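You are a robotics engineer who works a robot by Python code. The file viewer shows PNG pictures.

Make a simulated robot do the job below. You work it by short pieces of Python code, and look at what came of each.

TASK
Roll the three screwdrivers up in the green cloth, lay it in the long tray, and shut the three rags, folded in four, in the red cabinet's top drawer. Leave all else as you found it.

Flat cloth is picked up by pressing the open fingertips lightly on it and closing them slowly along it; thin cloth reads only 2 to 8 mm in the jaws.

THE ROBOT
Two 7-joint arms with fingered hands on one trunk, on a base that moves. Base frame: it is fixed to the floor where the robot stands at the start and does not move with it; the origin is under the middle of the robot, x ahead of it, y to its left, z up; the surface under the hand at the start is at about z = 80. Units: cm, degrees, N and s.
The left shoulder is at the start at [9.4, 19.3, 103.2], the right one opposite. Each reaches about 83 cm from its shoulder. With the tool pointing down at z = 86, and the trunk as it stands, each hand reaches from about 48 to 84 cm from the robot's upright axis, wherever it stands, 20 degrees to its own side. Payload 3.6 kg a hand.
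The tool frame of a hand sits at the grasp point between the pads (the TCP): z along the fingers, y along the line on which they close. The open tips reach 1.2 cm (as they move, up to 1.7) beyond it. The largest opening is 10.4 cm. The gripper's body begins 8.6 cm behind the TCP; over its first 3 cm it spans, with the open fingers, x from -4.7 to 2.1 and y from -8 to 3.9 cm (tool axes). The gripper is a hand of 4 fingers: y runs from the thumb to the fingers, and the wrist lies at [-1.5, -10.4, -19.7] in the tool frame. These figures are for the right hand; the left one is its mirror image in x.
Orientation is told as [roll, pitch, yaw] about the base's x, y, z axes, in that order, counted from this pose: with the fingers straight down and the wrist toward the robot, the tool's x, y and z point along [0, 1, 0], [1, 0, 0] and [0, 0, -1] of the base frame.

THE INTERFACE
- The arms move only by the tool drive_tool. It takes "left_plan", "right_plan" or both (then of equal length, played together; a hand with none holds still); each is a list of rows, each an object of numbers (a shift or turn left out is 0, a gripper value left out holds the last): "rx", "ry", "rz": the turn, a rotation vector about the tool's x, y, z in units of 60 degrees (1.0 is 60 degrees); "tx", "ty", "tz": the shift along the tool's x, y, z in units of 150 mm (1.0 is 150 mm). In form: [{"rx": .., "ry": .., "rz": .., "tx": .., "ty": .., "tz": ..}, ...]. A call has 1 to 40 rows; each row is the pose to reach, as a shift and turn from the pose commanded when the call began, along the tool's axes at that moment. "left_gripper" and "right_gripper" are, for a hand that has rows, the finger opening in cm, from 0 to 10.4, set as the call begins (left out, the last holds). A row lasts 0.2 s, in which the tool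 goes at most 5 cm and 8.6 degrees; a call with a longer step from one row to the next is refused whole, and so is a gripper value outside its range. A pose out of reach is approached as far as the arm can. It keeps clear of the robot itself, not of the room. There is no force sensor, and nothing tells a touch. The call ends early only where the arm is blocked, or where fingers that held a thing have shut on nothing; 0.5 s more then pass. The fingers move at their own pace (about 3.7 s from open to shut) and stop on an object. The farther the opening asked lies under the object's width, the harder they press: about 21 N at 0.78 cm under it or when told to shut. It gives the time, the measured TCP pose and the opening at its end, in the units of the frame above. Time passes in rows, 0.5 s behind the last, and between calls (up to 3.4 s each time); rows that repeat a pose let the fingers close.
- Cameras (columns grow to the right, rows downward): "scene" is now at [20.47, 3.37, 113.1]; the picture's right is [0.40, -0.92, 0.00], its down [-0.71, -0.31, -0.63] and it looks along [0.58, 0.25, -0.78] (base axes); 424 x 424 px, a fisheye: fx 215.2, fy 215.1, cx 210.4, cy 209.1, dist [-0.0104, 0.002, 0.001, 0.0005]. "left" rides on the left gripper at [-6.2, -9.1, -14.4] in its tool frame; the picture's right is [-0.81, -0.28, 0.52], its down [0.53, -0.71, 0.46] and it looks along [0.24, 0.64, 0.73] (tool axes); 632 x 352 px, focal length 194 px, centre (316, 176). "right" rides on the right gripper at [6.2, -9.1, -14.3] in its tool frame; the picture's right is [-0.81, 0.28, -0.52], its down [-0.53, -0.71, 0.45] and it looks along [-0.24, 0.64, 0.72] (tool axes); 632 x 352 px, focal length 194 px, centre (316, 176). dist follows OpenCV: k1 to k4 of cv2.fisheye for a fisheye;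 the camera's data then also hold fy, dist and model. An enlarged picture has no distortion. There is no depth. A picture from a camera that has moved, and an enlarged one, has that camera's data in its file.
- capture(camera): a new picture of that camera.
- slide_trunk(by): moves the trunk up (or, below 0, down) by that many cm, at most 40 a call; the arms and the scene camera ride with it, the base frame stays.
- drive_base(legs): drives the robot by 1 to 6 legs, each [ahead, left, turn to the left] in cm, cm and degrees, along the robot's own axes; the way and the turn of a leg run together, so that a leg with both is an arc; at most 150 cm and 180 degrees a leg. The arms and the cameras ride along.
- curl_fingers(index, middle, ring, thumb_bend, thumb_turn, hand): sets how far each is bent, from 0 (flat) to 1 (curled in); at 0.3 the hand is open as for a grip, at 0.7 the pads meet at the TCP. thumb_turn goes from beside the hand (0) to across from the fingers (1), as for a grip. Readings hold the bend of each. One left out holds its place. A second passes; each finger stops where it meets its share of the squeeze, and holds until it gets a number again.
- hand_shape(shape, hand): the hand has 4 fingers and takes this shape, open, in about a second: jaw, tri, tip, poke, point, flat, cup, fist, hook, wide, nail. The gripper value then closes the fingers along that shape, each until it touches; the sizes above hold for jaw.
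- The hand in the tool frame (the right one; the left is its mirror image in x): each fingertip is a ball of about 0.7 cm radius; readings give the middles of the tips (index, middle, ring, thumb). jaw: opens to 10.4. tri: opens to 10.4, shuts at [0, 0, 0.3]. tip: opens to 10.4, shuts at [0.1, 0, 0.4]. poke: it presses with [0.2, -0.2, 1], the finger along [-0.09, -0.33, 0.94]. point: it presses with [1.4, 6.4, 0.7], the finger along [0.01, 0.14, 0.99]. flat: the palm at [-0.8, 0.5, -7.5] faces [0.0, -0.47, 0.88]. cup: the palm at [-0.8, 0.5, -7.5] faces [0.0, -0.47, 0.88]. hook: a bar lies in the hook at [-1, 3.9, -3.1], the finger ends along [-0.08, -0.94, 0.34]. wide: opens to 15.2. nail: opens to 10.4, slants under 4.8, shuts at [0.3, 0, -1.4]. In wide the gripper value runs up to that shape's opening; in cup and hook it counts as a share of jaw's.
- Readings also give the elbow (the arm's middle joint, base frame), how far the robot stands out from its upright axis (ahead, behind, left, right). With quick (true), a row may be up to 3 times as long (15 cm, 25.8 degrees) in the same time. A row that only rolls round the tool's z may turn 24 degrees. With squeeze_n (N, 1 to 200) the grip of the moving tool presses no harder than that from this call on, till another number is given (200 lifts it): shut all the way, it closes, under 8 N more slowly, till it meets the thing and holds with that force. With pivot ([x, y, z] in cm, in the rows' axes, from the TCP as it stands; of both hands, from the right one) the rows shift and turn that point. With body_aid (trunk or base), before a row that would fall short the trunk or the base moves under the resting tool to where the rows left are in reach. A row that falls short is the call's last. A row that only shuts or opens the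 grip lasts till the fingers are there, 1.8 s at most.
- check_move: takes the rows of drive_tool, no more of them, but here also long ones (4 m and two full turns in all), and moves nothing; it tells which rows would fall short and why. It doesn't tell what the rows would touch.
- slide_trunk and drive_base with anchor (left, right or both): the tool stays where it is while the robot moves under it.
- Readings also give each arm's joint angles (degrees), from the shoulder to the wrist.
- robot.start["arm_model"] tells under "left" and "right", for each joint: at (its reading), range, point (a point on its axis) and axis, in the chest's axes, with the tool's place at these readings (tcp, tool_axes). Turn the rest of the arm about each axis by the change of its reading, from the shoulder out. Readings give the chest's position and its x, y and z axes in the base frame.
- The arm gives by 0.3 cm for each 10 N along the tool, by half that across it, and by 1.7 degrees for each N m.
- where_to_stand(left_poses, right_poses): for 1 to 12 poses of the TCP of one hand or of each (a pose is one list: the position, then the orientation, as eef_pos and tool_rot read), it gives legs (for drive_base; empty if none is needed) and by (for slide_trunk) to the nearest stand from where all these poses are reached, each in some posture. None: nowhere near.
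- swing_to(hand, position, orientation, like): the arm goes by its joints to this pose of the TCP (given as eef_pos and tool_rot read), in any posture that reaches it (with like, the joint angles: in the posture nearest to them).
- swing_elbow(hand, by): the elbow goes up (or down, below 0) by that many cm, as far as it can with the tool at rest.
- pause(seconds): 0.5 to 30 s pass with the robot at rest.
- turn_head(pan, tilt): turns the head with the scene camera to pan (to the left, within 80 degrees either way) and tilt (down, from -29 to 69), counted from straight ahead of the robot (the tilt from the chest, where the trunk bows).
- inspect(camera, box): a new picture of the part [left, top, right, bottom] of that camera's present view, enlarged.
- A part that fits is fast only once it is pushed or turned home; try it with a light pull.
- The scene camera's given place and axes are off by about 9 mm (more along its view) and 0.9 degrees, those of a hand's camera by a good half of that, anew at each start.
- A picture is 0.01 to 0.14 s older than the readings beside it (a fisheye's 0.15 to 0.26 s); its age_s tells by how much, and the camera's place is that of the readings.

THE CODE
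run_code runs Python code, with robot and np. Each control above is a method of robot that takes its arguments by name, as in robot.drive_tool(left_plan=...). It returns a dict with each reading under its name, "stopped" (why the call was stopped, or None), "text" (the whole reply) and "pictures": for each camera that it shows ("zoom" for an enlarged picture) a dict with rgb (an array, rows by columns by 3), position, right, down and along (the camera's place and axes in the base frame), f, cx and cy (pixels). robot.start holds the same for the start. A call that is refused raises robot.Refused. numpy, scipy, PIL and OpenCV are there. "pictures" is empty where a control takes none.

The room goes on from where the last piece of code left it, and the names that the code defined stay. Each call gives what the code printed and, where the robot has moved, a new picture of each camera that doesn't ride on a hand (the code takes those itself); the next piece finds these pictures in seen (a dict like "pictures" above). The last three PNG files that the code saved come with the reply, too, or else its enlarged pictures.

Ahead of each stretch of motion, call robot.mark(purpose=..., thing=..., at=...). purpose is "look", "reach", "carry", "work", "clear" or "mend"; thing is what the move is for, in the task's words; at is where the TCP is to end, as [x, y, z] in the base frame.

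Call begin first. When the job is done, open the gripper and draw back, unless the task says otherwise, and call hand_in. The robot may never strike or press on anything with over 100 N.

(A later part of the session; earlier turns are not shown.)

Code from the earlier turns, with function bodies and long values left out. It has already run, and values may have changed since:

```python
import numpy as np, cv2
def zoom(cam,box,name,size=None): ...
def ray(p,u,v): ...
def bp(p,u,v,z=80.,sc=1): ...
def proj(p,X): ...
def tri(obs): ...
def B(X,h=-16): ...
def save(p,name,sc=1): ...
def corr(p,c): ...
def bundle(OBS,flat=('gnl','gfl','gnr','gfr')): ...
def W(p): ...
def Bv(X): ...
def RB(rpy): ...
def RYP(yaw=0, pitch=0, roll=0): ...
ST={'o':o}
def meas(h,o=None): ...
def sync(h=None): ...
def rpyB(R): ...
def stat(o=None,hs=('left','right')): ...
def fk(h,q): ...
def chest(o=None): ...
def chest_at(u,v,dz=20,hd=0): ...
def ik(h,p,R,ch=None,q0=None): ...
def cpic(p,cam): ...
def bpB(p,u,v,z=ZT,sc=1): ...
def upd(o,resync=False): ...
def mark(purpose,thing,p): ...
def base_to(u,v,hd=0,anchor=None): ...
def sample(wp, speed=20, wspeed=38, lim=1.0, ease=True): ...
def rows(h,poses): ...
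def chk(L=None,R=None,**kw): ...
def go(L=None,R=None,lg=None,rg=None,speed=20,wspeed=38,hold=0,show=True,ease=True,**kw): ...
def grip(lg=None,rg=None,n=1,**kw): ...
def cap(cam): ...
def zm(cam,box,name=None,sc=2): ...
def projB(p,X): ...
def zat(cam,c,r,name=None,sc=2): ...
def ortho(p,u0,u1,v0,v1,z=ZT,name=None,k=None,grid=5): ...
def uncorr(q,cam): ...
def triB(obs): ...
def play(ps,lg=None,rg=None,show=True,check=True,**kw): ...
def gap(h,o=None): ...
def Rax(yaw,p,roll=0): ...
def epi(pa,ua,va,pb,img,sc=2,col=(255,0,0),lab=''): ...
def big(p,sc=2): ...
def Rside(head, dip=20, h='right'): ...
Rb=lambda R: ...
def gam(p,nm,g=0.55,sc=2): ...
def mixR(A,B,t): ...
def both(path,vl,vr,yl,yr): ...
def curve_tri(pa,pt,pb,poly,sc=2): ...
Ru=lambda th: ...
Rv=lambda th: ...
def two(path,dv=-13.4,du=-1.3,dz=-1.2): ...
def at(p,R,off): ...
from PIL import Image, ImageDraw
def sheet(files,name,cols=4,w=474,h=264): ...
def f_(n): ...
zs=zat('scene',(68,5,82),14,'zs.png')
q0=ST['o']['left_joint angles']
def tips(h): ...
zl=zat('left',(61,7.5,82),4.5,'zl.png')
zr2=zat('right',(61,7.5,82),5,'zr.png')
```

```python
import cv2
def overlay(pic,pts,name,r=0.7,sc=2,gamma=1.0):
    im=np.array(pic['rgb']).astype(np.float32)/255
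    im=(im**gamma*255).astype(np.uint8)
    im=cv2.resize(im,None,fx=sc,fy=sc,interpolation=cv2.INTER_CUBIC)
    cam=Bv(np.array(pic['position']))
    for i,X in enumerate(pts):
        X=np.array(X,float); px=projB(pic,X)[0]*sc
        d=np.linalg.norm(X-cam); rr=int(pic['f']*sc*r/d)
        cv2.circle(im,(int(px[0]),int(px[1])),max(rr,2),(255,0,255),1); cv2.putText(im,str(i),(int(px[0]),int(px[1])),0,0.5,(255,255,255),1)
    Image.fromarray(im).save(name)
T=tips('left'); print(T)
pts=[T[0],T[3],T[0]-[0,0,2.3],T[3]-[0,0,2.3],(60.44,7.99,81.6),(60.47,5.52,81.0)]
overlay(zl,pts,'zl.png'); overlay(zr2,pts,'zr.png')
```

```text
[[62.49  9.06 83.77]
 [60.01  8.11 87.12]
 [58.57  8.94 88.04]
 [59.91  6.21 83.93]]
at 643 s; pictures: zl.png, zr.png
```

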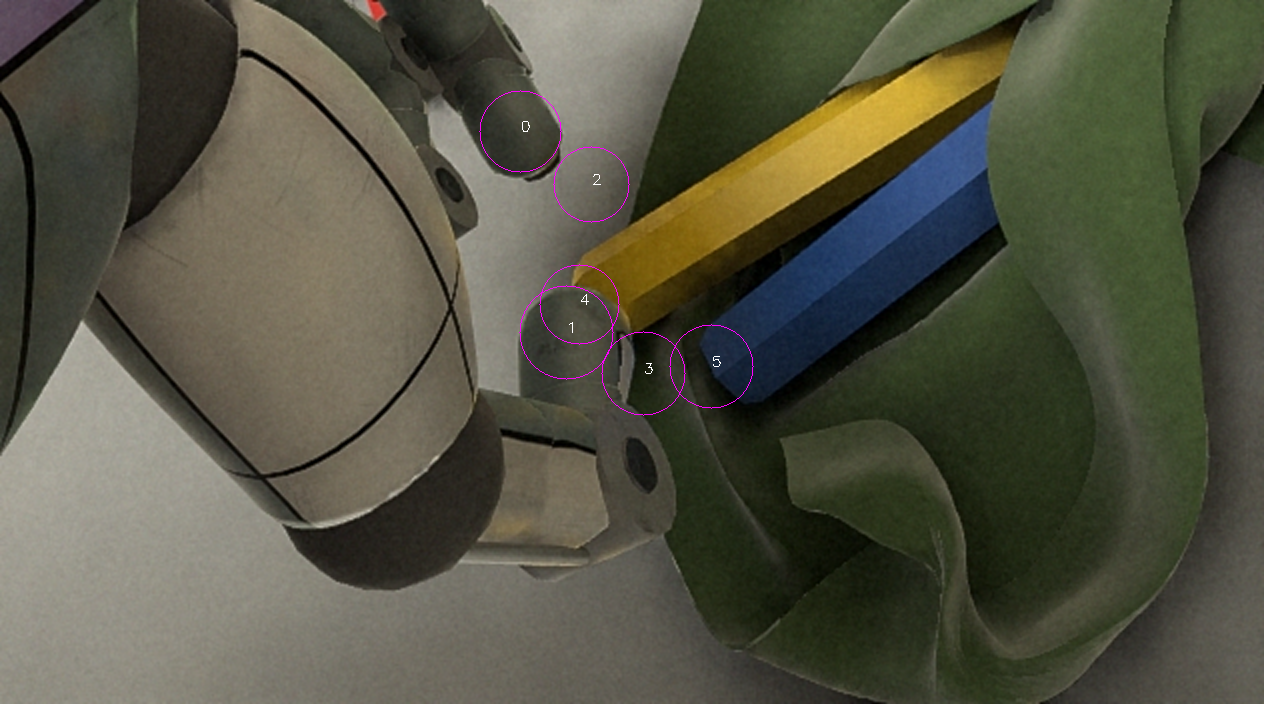

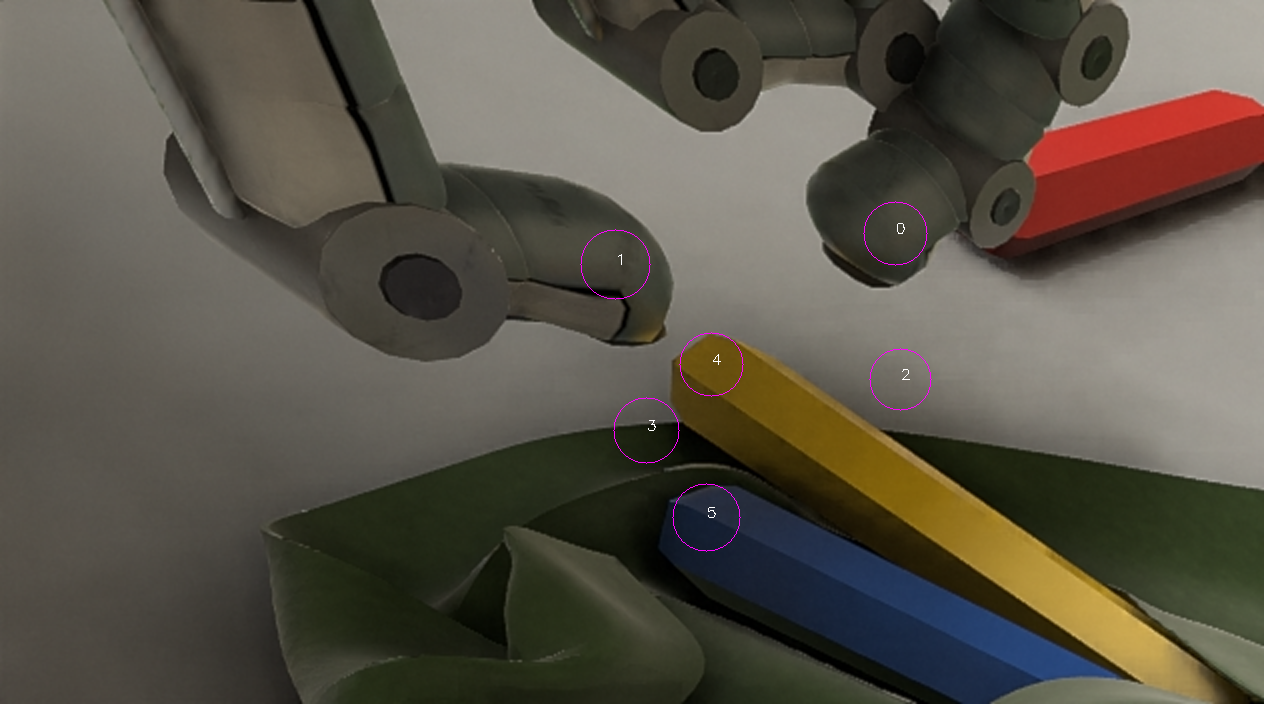

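```python
go(L=[((61.25,7.55,80.2),RYP(50),4)],show=False)
grip(lg=0,squeeze_n=9)
print(gap('left'))
go(L=[((57.5,10.3,80.4),RYP(50),6),((54.5,13.2,80.4),RYP(42),6)])
print(gap('left'),gap('right'))
zl=zat('left',(62,6,81),12,'zl.png')
zr2=zat('right',(64,5,82),11,'zr.png')
```

```text
left uvz [61.25  7.65 80.25] rpy [ 0.   0.2 50. ] open 0.81 q [41.4, -10.1, -56.5, 86.3, -26.9, -113.8, 96.4] elb [39. 25. 95.] err [0.   0.1  0.05]
base [21.63 13.78] -0.3 t 646.1 stopped None
[2.46 1.12]
left uvz [54.49 13.22 80.46] rpy [-0.2  0.1 42.2] open 0.78 q [27.3, 1.5, -57.4, 110.2, -34.4, -114.0, 85.6] elb [31. 31. 92.] err [-0.01  0.02  0.06]
base [21.63 13.78] -0.3 t 648.6 stopped None
[2.42 1.05] [0.87 0.45]
at 649 s; pictures: scene, zl.png, zr.png
```

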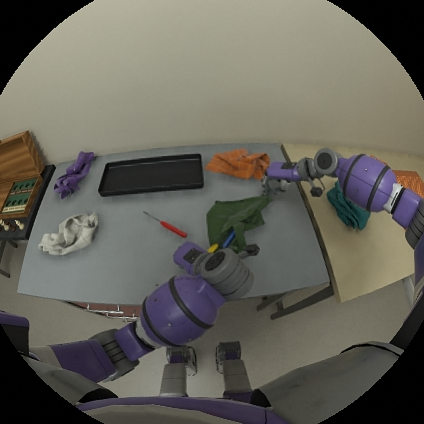

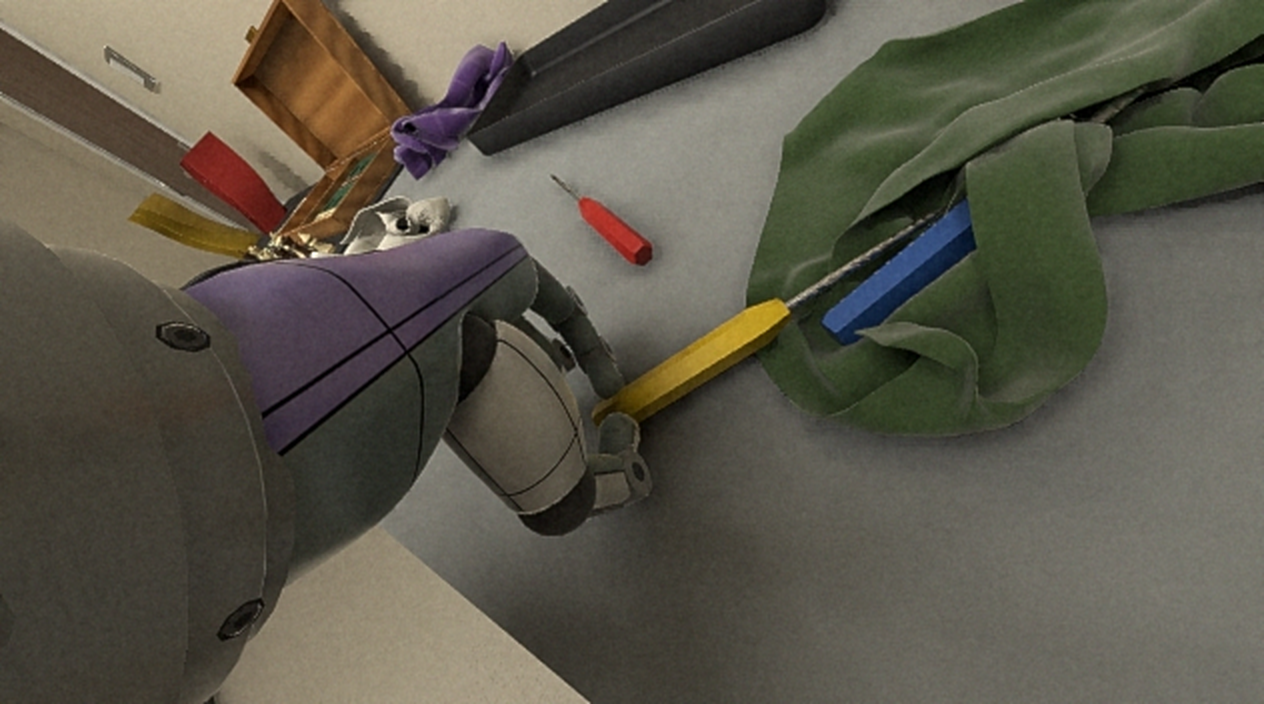

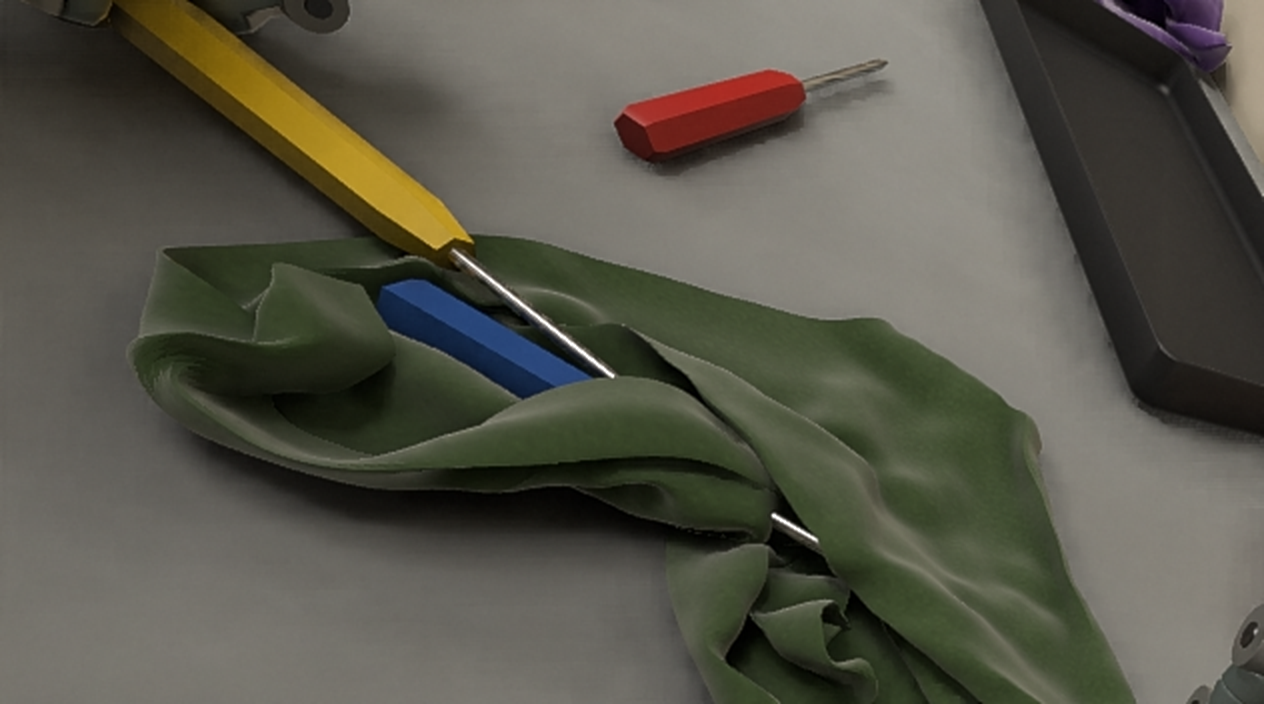

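```python
mark('mend','yellow screwdriver',(57,40,79.6))
go(L=[((54,20,81),RYP(28)),((56,31,80.8),RYP(8)),((57,39.5,79.65),RYP(0),10)])
print(gap('left'))
go(L=[((57,39.5,79.65),RYP(0))],lg=2.8,squeeze_n=200,hold=2,show=False)
mark('mend','blue screwdriver',(61.5,5,80))
go(L=[((57,39,84),RYP(0),12),((59,20,87),RYP(28)),((60.8,6.5,84),RYP(50),12)],lg=2.4)
zl=zat('left',(61,5,82),6,'zl.png')
zr2=zat('right',(61,5,82),6,'zr.png')
```

```text
left uvz [57.05 39.52 80.  ] rpy [-0.1 -0.3  0.2] open 0.81 q [12.5, 65.0, -32.3, 127.7, 9.5, -55.2, 63.7] elb [ 27.  61. 108.] err [0.05 0.02 0.35]
base [21.63 13.78] -0.3 t 651.6 stopped None
[2.49 1.05]
left uvz [60.74  6.56 84.06] rpy [ 0.2 -0.2 50.1] open 2.38 q [36.5, -17.4, -50.0, 89.8, -40.3, -115.3, 85.5] elb [36. 21. 96.] err [-0.06  0.06  0.06]
base [21.63 13.78] -0.3 t 657.1 stopped None
at 659 s; pictures: scene, zl.png, zr.png
```

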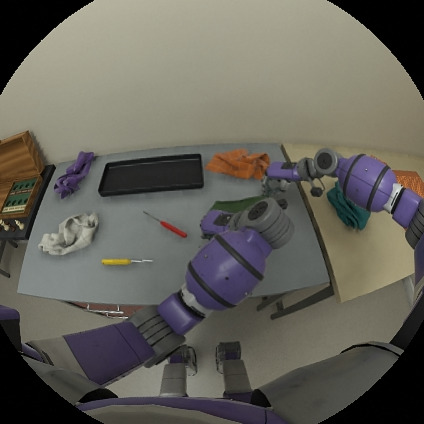

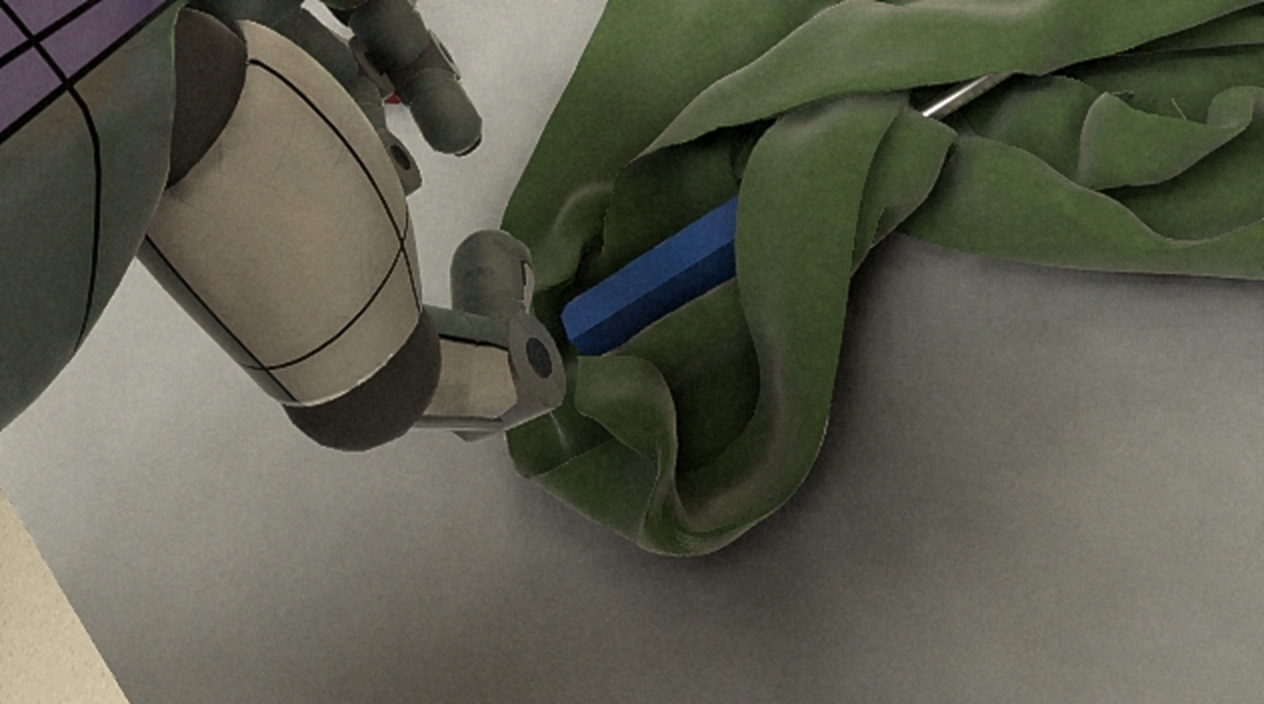

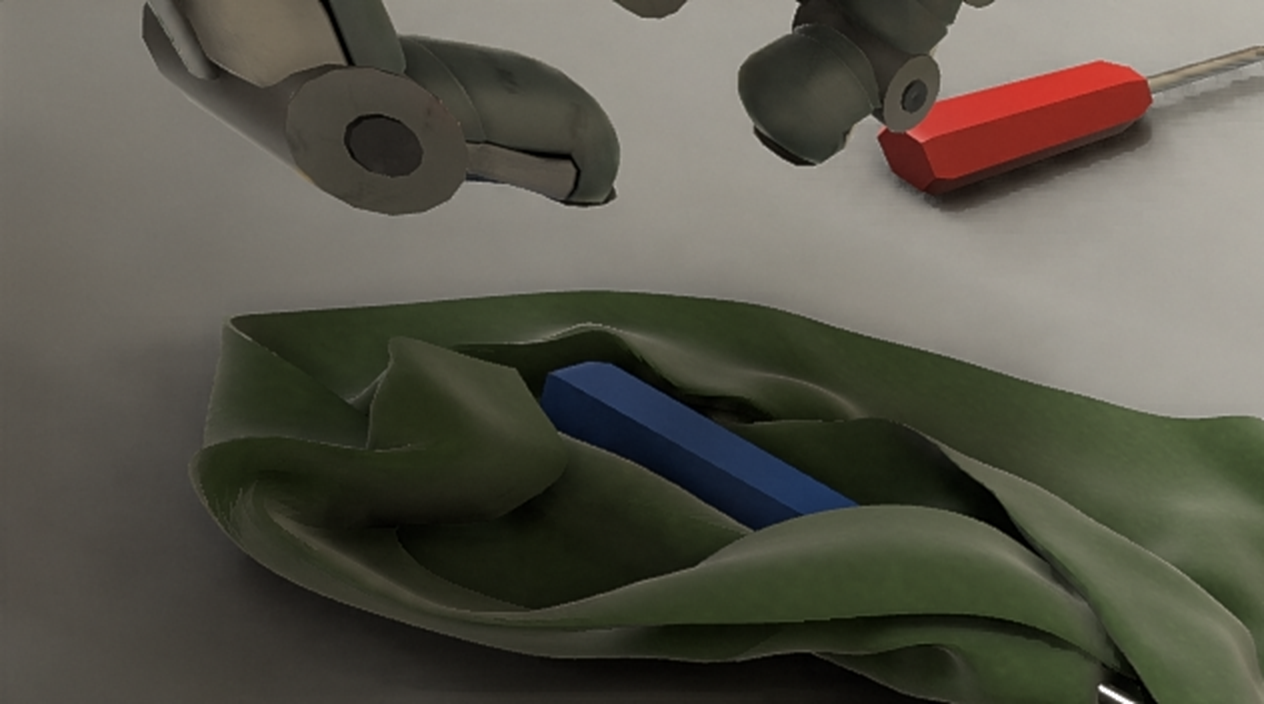

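```python
zs=zat('scene',(64,4,81),8,'zs.png')
for pt in [(572,318),(650,272),(725,232)]:
    print(curve_tri(zl,pt,zr2,[(560,360),(580,372),(830,515)]))
for z in (81.6,82):
    print(z,[np.round(bpB(zl,*p,z,2),2).tolist() for p in [(568,316),(735,212)]],[np.round(bpB(zr2,*p,z,2),2).tolist() for p in [(578,368),(828,512)]])
```

```text
(array([59.49,  5.34, 81.  ]), 0.01)
(array([61.2 ,  3.7 , 81.44]), 0.01)
(array([62.44,  1.99, 82.36]), 0.09)
81.6 [[59.49, 5.1, 81.6], [63.17, 2.33, 81.6]] [[59.2, 5.0, 81.6], [62.29, 2.8, 81.6]]
82 [[59.49, 4.86, 82.0], [63.08, 2.16, 82.0]] [[59.29, 4.52, 82.0], [62.31, 2.37, 82.0]]
at 659 s; pictures: zs.png
```

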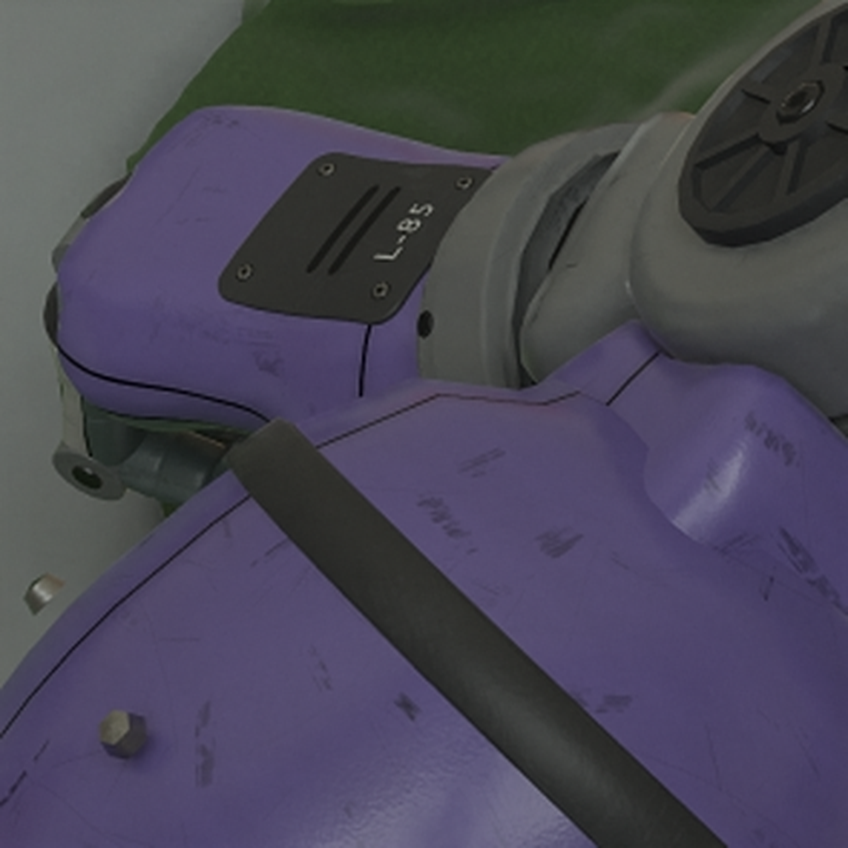

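```python
go(L=[((61.45,3.55,82),RYP(52),6),((61.45,3.45,79.9),RYP(52),4)],lg=2.1,show=False)
grip(lg=0,squeeze_n=9)
print(gap('left'))
go(L=[((60.8,4,81.3),RYP(52),5),((57.5,6.5,81.8),RYP(52),6),((54.5,9.3,81.8),RYP(48),6)])
print(gap('left'),gap('right'))
zl=zat('left',(60,3,81),10,'zl.png')
zr2=zat('right',(62,4,82),10,'zr.png')
```

```text
left uvz [61.43  3.54 79.95] rpy [-0.  -0.1 51.7] open 1.1 q [44.8, -17.2, -58.2, 74.9, -26.0, -112.7, 102.1] elb [40. 21. 97.] err [-0.02  0.09  0.05]
base [21.63 13.78] -0.3 t 662.5 stopped None
[2.61 1.04]
left hand would fall short: row 6, 7, 8, 9, 10 (row 6: the arm would meet the robot's body; short by 1.0 cm and 0.0 degrees; another posture of the arm reaches the last pose; with body_aid the robot looks for a place from which the rows are in reach)
left fingertips at the last pose, as now bent (base frame): [[56.2, -5.8, 83.1], [54.1, -5.5, 87.0], [53.0, -4.3, 87.8], [53.9, -7.0, 83.3]]
Traceback (most recent call last):
  File "code189", line 4, in <module>
    go(L=[((60.8,4,81.3),RYP(52),5),((57.5,6.5,81.8),RYP(52),6),((54.5,9.3,81.8),RYP(48),6)])
    ~~^^^^^^^^^^^^^^^^^^^^^^^^^^^^^^^^^^^^^^^^^^^^^^^^^^^^^^^^^^^^^^^^^^^^^^^^^^^^^^^^^^^^^^^
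  File "code11", line 69, in go
    return play(ps,lg,rg,show,**kw)
  File "code28", line 7, in play
    if 'fall short' in t or 'every row is in reach' not in t: print(t); raise RuntimeError('check failed, nothing moved')
                                                                        ^^^^^^^^^^^^^^^^^^^^^^^^^^^^^^^^^^^^^^^^^^^^^^^^^
RuntimeError: check failed, nothing moved
at 663 s; pictures: scene
```

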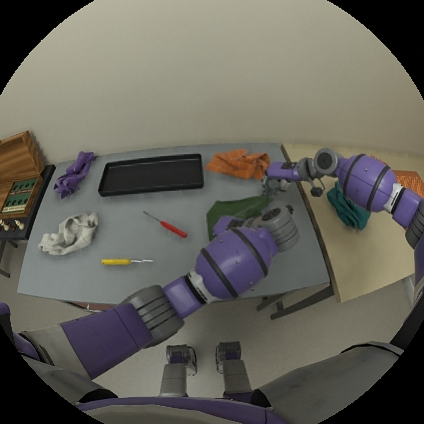

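```python
go(L=[((60.8,4.2,81.2),RYP(50),5),((58.3,7.5,81.6),RYP(41),6),((56.3,11.5,81.6),RYP(32),6)])
print(gap('left'),gap('right'))
zl=zat('left',(60,3,81),10,'zl.png')
zr2=zat('right',(62,4,82),10,'zr.png')
```

```text
left uvz [56.25 11.54 81.64] rpy [ 0.   0.  32.1] open 0.87 q [35.3, 4.3, -62.7, 110.5, -25.3, -113.5, 83.8] elb [35. 33. 93.] err [-0.05  0.04  0.04]
base [21.63 13.78] -0.3 t 668.9 stopped None
[2.42 1.11] [0.87 0.45]
at 669 s; pictures: scene, zl.png, zr.png
```

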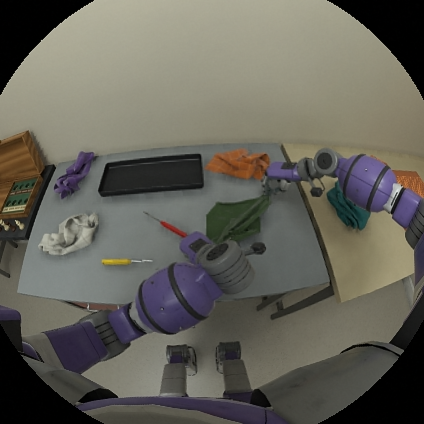

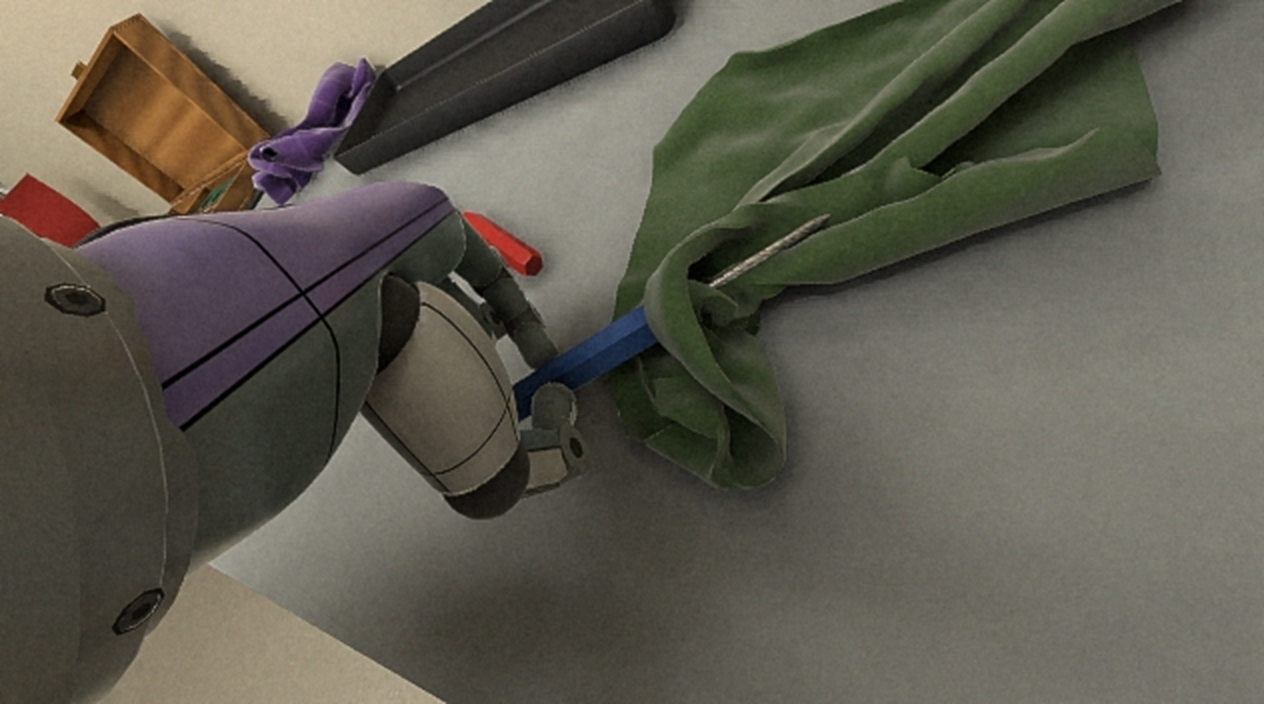

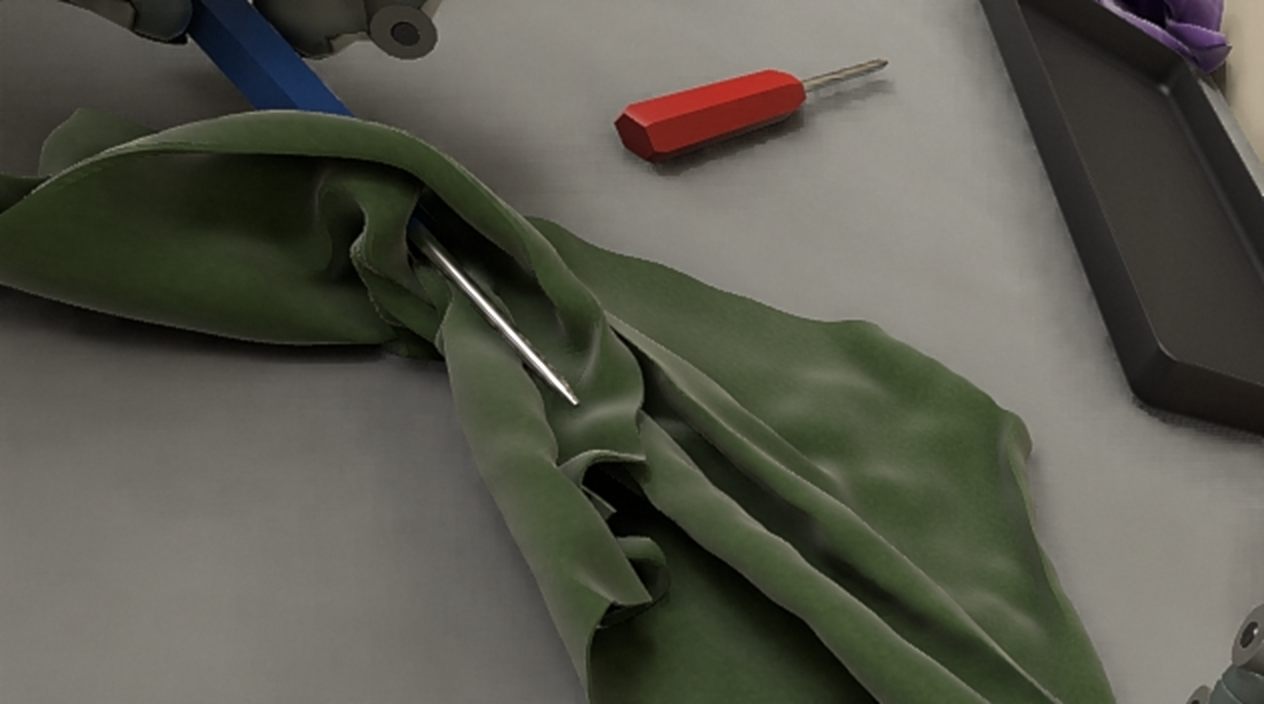

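```python
go(L=[((54,16,81.6),RYP(26),6),((52.5,21,81.4),RYP(18),7),((51.5,26.5,81),RYP(6),8)],R=[((75,-12,84.5),RYP(52,-4)),((75.3,-13,84.5),RYP(52,-4)),((75.3,-13.5,84.5),RYP(52,-4))])
print(gap('left'),gap('right'))
zl=zat('left',(56,12,81),10,'zl.png')
zs=zat('scene',(64,4,81),20,'zs.png')
```

```text
left uvz [51.46 26.51 81.05] rpy [ 0.  -0.1  6.1] open 0.87 q [25.8, 46.2, -59.3, 137.8, -10.5, -87.4, 75.1] elb [ 30.  54. 100.] err [-0.04  0.01  0.05]
right uvz [ 75.26 -13.5   84.52] rpy [-0.1 -4.1 52. ] open 0.29 q [77.5, 58.0, -75.5, 78.7, 107.4, -39.8, -50.6] elb [ 43. -31. 113.] err [-0.04  0.    0.02]
base [21.63 13.78] -0.3 t 671.8 stopped None
[2.42 1.11] [0.87 0.45]
at 672 s; pictures: scene, zl.png, zs.png
```

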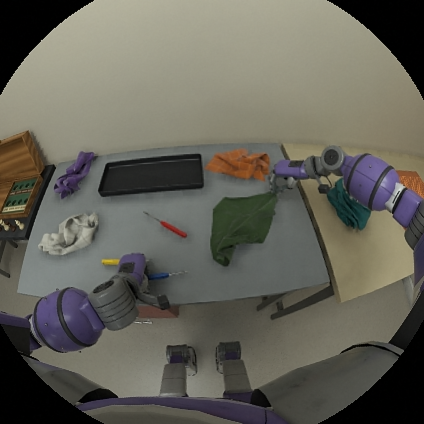

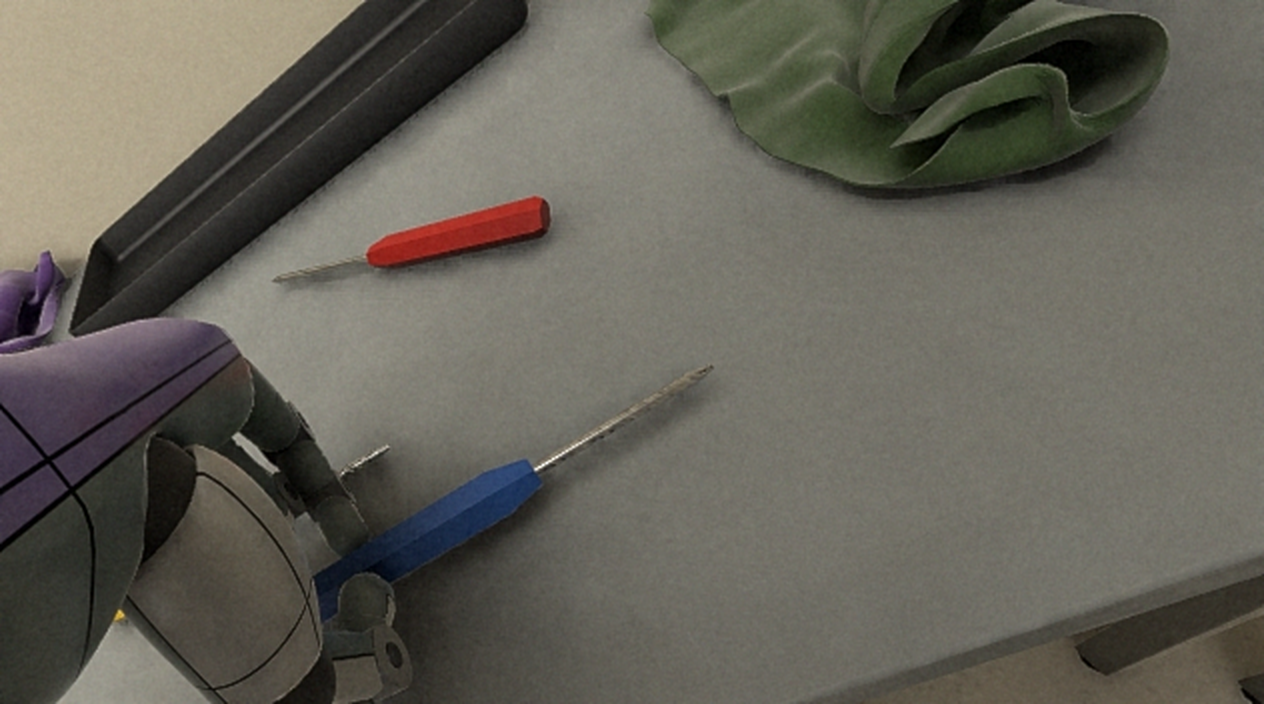

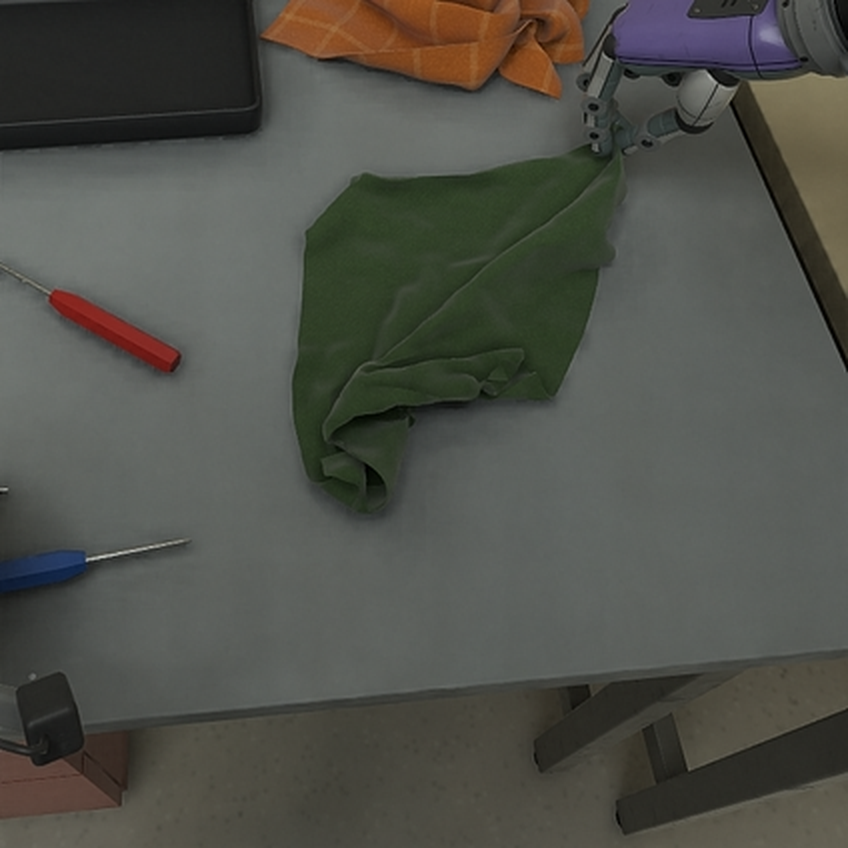

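```python
go(L=[((51.5,28,80.0),RYP(2),6)],show=False)
go(L=[((51.5,28,80.0),RYP(2))],lg=2.8,squeeze_n=200,hold=2,show=False)
mark('mend','green cloth',(73,8,86))
go(L=[((52,28,85),RYP(0),12),((63,22,90),RYP(-35)),((72,15,89),RYP(-65))])
upd(robot.hand_shape(shape='tri',hand='left'))
zs=zat('scene',(66,0,81),18,'zs.png')
ortho(zs,50,82,-18,16,z=80.4,name='o1.png',grid=2)
zl=zat('left',(73,5,81),8,'zl.png')
```

```text
left hand would fall short: row 3, 4 (row 3: joint 4 at its end (1 is at the shoulder); short by 1.3 cm and 2.0 degrees; another posture of the arm reaches the last pose; with body_aid the robot looks for a place from which the rows are in reach)
left fingertips at the last pose, as now bent (base frame): [[73.5, -7.5, 90.4], [74.1, -5.0, 93.7], [75.7, -4.3, 94.6], [72.8, -3.3, 90.5]]
Traceback (most recent call last):
  File "code192", line 4, in <module>
    go(L=[((52,28,85),RYP(0),12),((63,22,90),RYP(-35)),((72,15,89),RYP(-65))])
    ~~^^^^^^^^^^^^^^^^^^^^^^^^^^^^^^^^^^^^^^^^^^^^^^^^^^^^^^^^^^^^^^^^^^^^^^^^
  File "code11", line 69, in go
    return play(ps,lg,rg,show,**kw)
  File "code28", line 7, in play
    if 'fall short' in t or 'every row is in reach' not in t: print(t); raise RuntimeError('check failed, nothing moved')
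                                                                        ^^^^^^^^^^^^^^^^^^^^^^^^^^^^^^^^^^^^^^^^^^^^^^^^^
RuntimeError: check failed, nothing moved
at 675 s; pictures: scene
```

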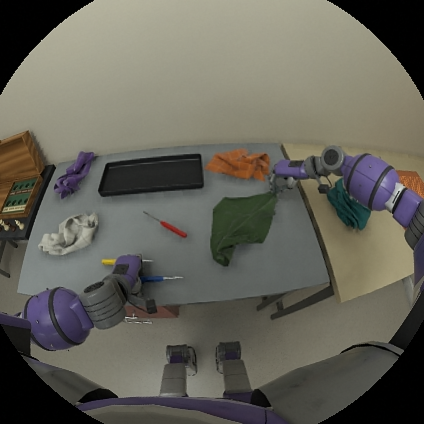

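```python
stat()
mark('mend','green cloth',(72,15,89))
go(L=[((51.7,28,82.3),RYP(2),8),((56,27,84.5),RYP(-8),14),((64,22,89),RYP(-35)),((72,15,89),RYP(-65))])
upd(robot.hand_shape(shape='tri',hand='left'))
zs=zat('scene',(66,0,81),18,'zs.png')
ortho(zs,50,82,-18,16,z=80.4,name='o1.png',grid=2)
zl=zat('left',(73,5,81),8,'zl.png')
```

```text
left uvz [51.5  28.07 80.01] rpy [-0.3  0.1  2. ] open 2.9 q [24.9, 51.6, -58.6, 136.7, -8.4, -79.2, 74.6] elb [ 30.  56. 102.] err [-0.    0.07  0.01]
right uvz [ 75.26 -13.49  84.53] rpy [-0.1 -4.1 51.9] open 0.29 q [77.5, 58.0, -75.5, 78.7, 107.4, -39.8, -50.5] elb [ 43. -31. 113.] err [-0.04  0.01  0.03]
base [21.63 13.78] -0.3 t 674.6 stopped None
left uvz [71.99 15.07 89.02] rpy [ -0.1   0.  -64.9] open 2.9 q [72.9, 30.8, -61.5, 94.1, 65.9, -61.1, -13.6] elb [ 50.  47. 107.] err [-0.01  0.07  0.02]
base [21.63 13.78] -0.3 t 677.6 stopped None
at 680 s; pictures: scene, zs.png, o1.png, zl.png
```

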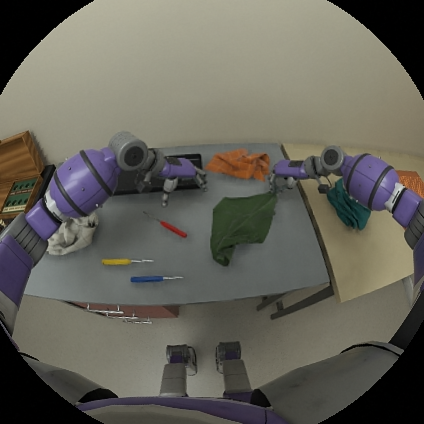

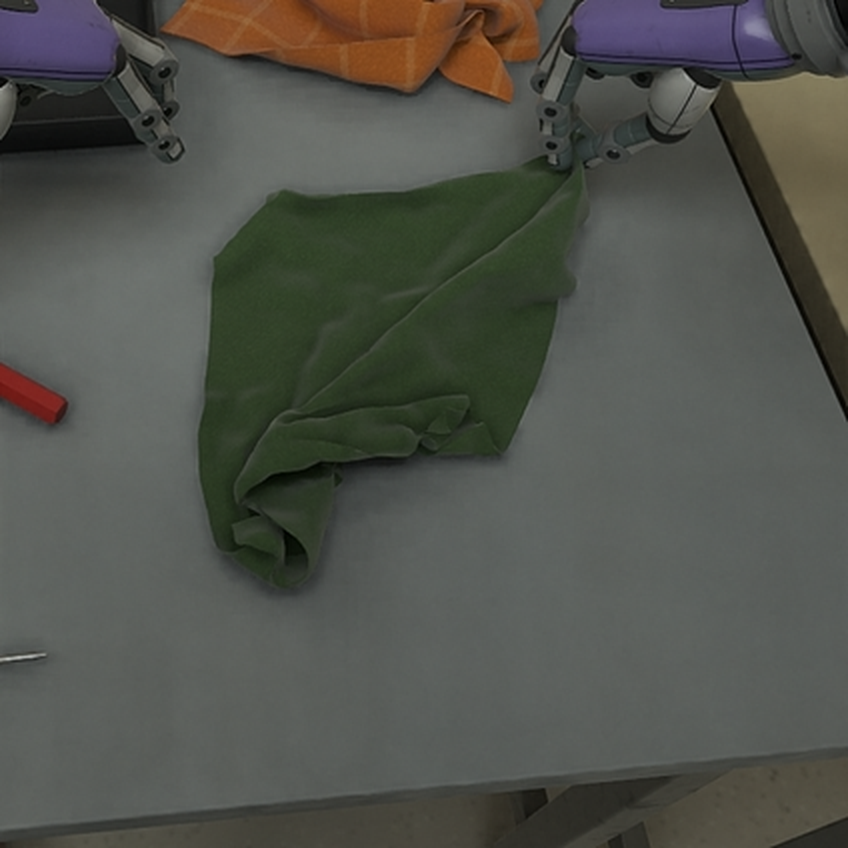

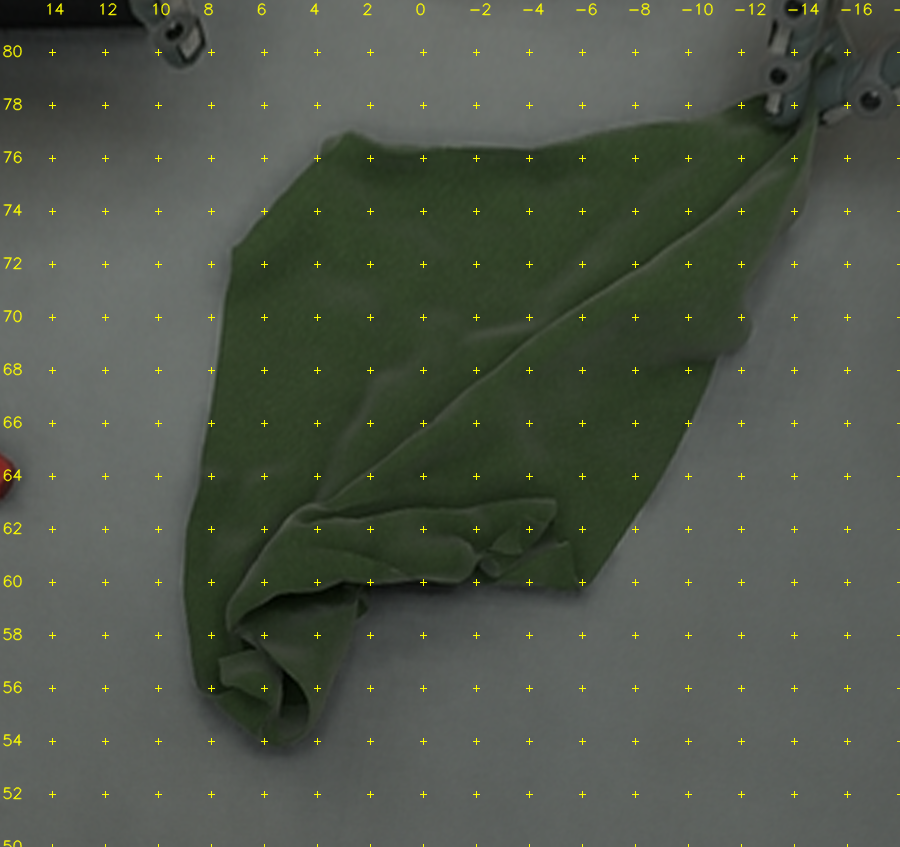

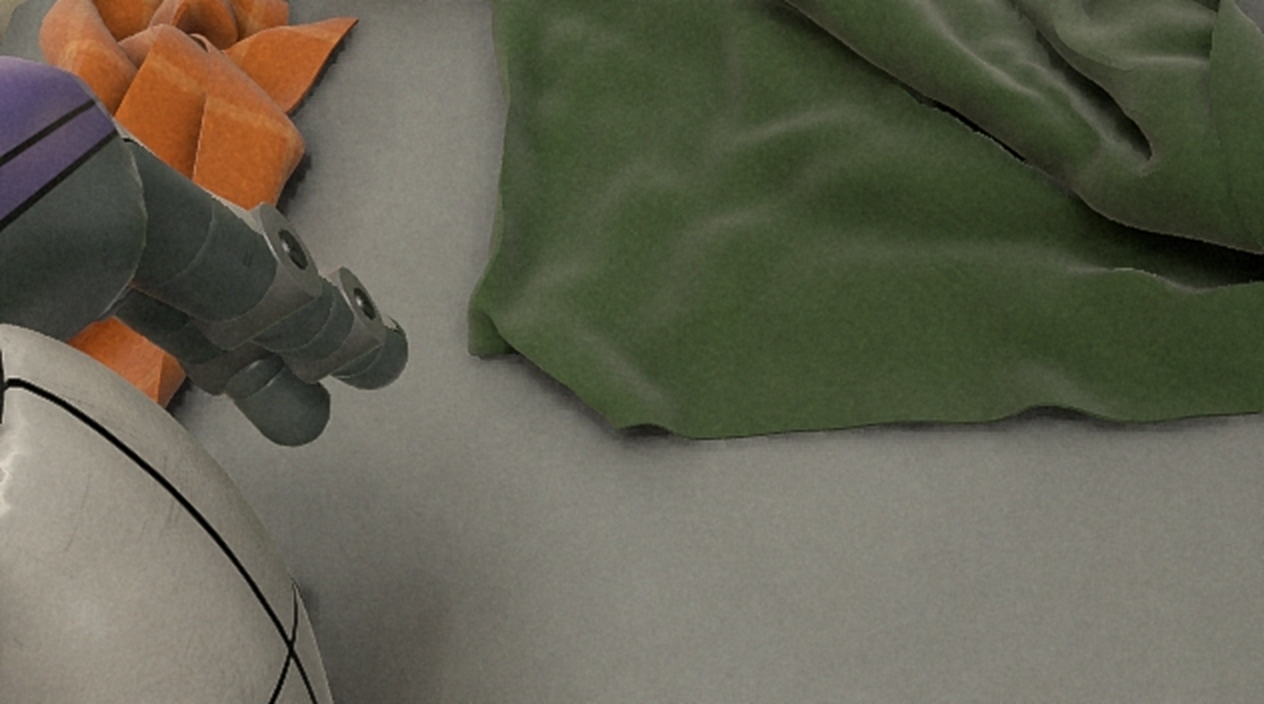

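```python
mark('mend','green cloth',(73.9,3,80.95))
go(L=[((73,15.5,90),RYP(-65))],lg=3.2,show=False) if False else None
base_to(14.5,0.5,anchor='right')
stat()
go(L=[((72.5,3,85),RYP(-70),10),((73.9,3.0,81.9),RYP(-70),4)],lg=3.2,hold=3)
print(np.round(tips('left'),2))
zl=zat('left',(74,3,81),7,'zl.png')
zr2=zat('right',(74,3,81),7,'zr.png')
```

```text
left uvz [64.85  1.75 89.03] rpy [  0.    0.  -64.6] open 9.71 q [73.9, 31.3, -62.8, 94.4, 66.3, -60.3, -12.9] elb [ 43.  34. 107.] err [0. 0. 0.]
right uvz [ 75.24 -13.82  84.53] rpy [-0.1 -4.1 52.2] open 0.29 q [85.3, 36.8, -80.5, 66.3, 96.4, -38.7, -35.7] elb [ 44. -35. 112.] err [0. 0. 0.]
base [14.52  0.31] 0.2 t 683.9 stopped None
left uvz [73.88  3.   81.88] rpy [  0.   -0.3 -69.8] open 3.16 q [77.1, 15.3, -59.7, 51.6, 80.3, -56.5, -50.6] elb [ 46.  25. 107.] err [-0.02 -0.   -0.02]
base [14.53  0.33] 0.2 t 686.8 stopped None
[[73.71  0.55 81.51]
 [75.43  1.11 81.45]
 [75.95  4.55 87.38]
 [73.04  5.23 81.61]]
at 687 s; pictures: scene, zl.png, zr.png
```

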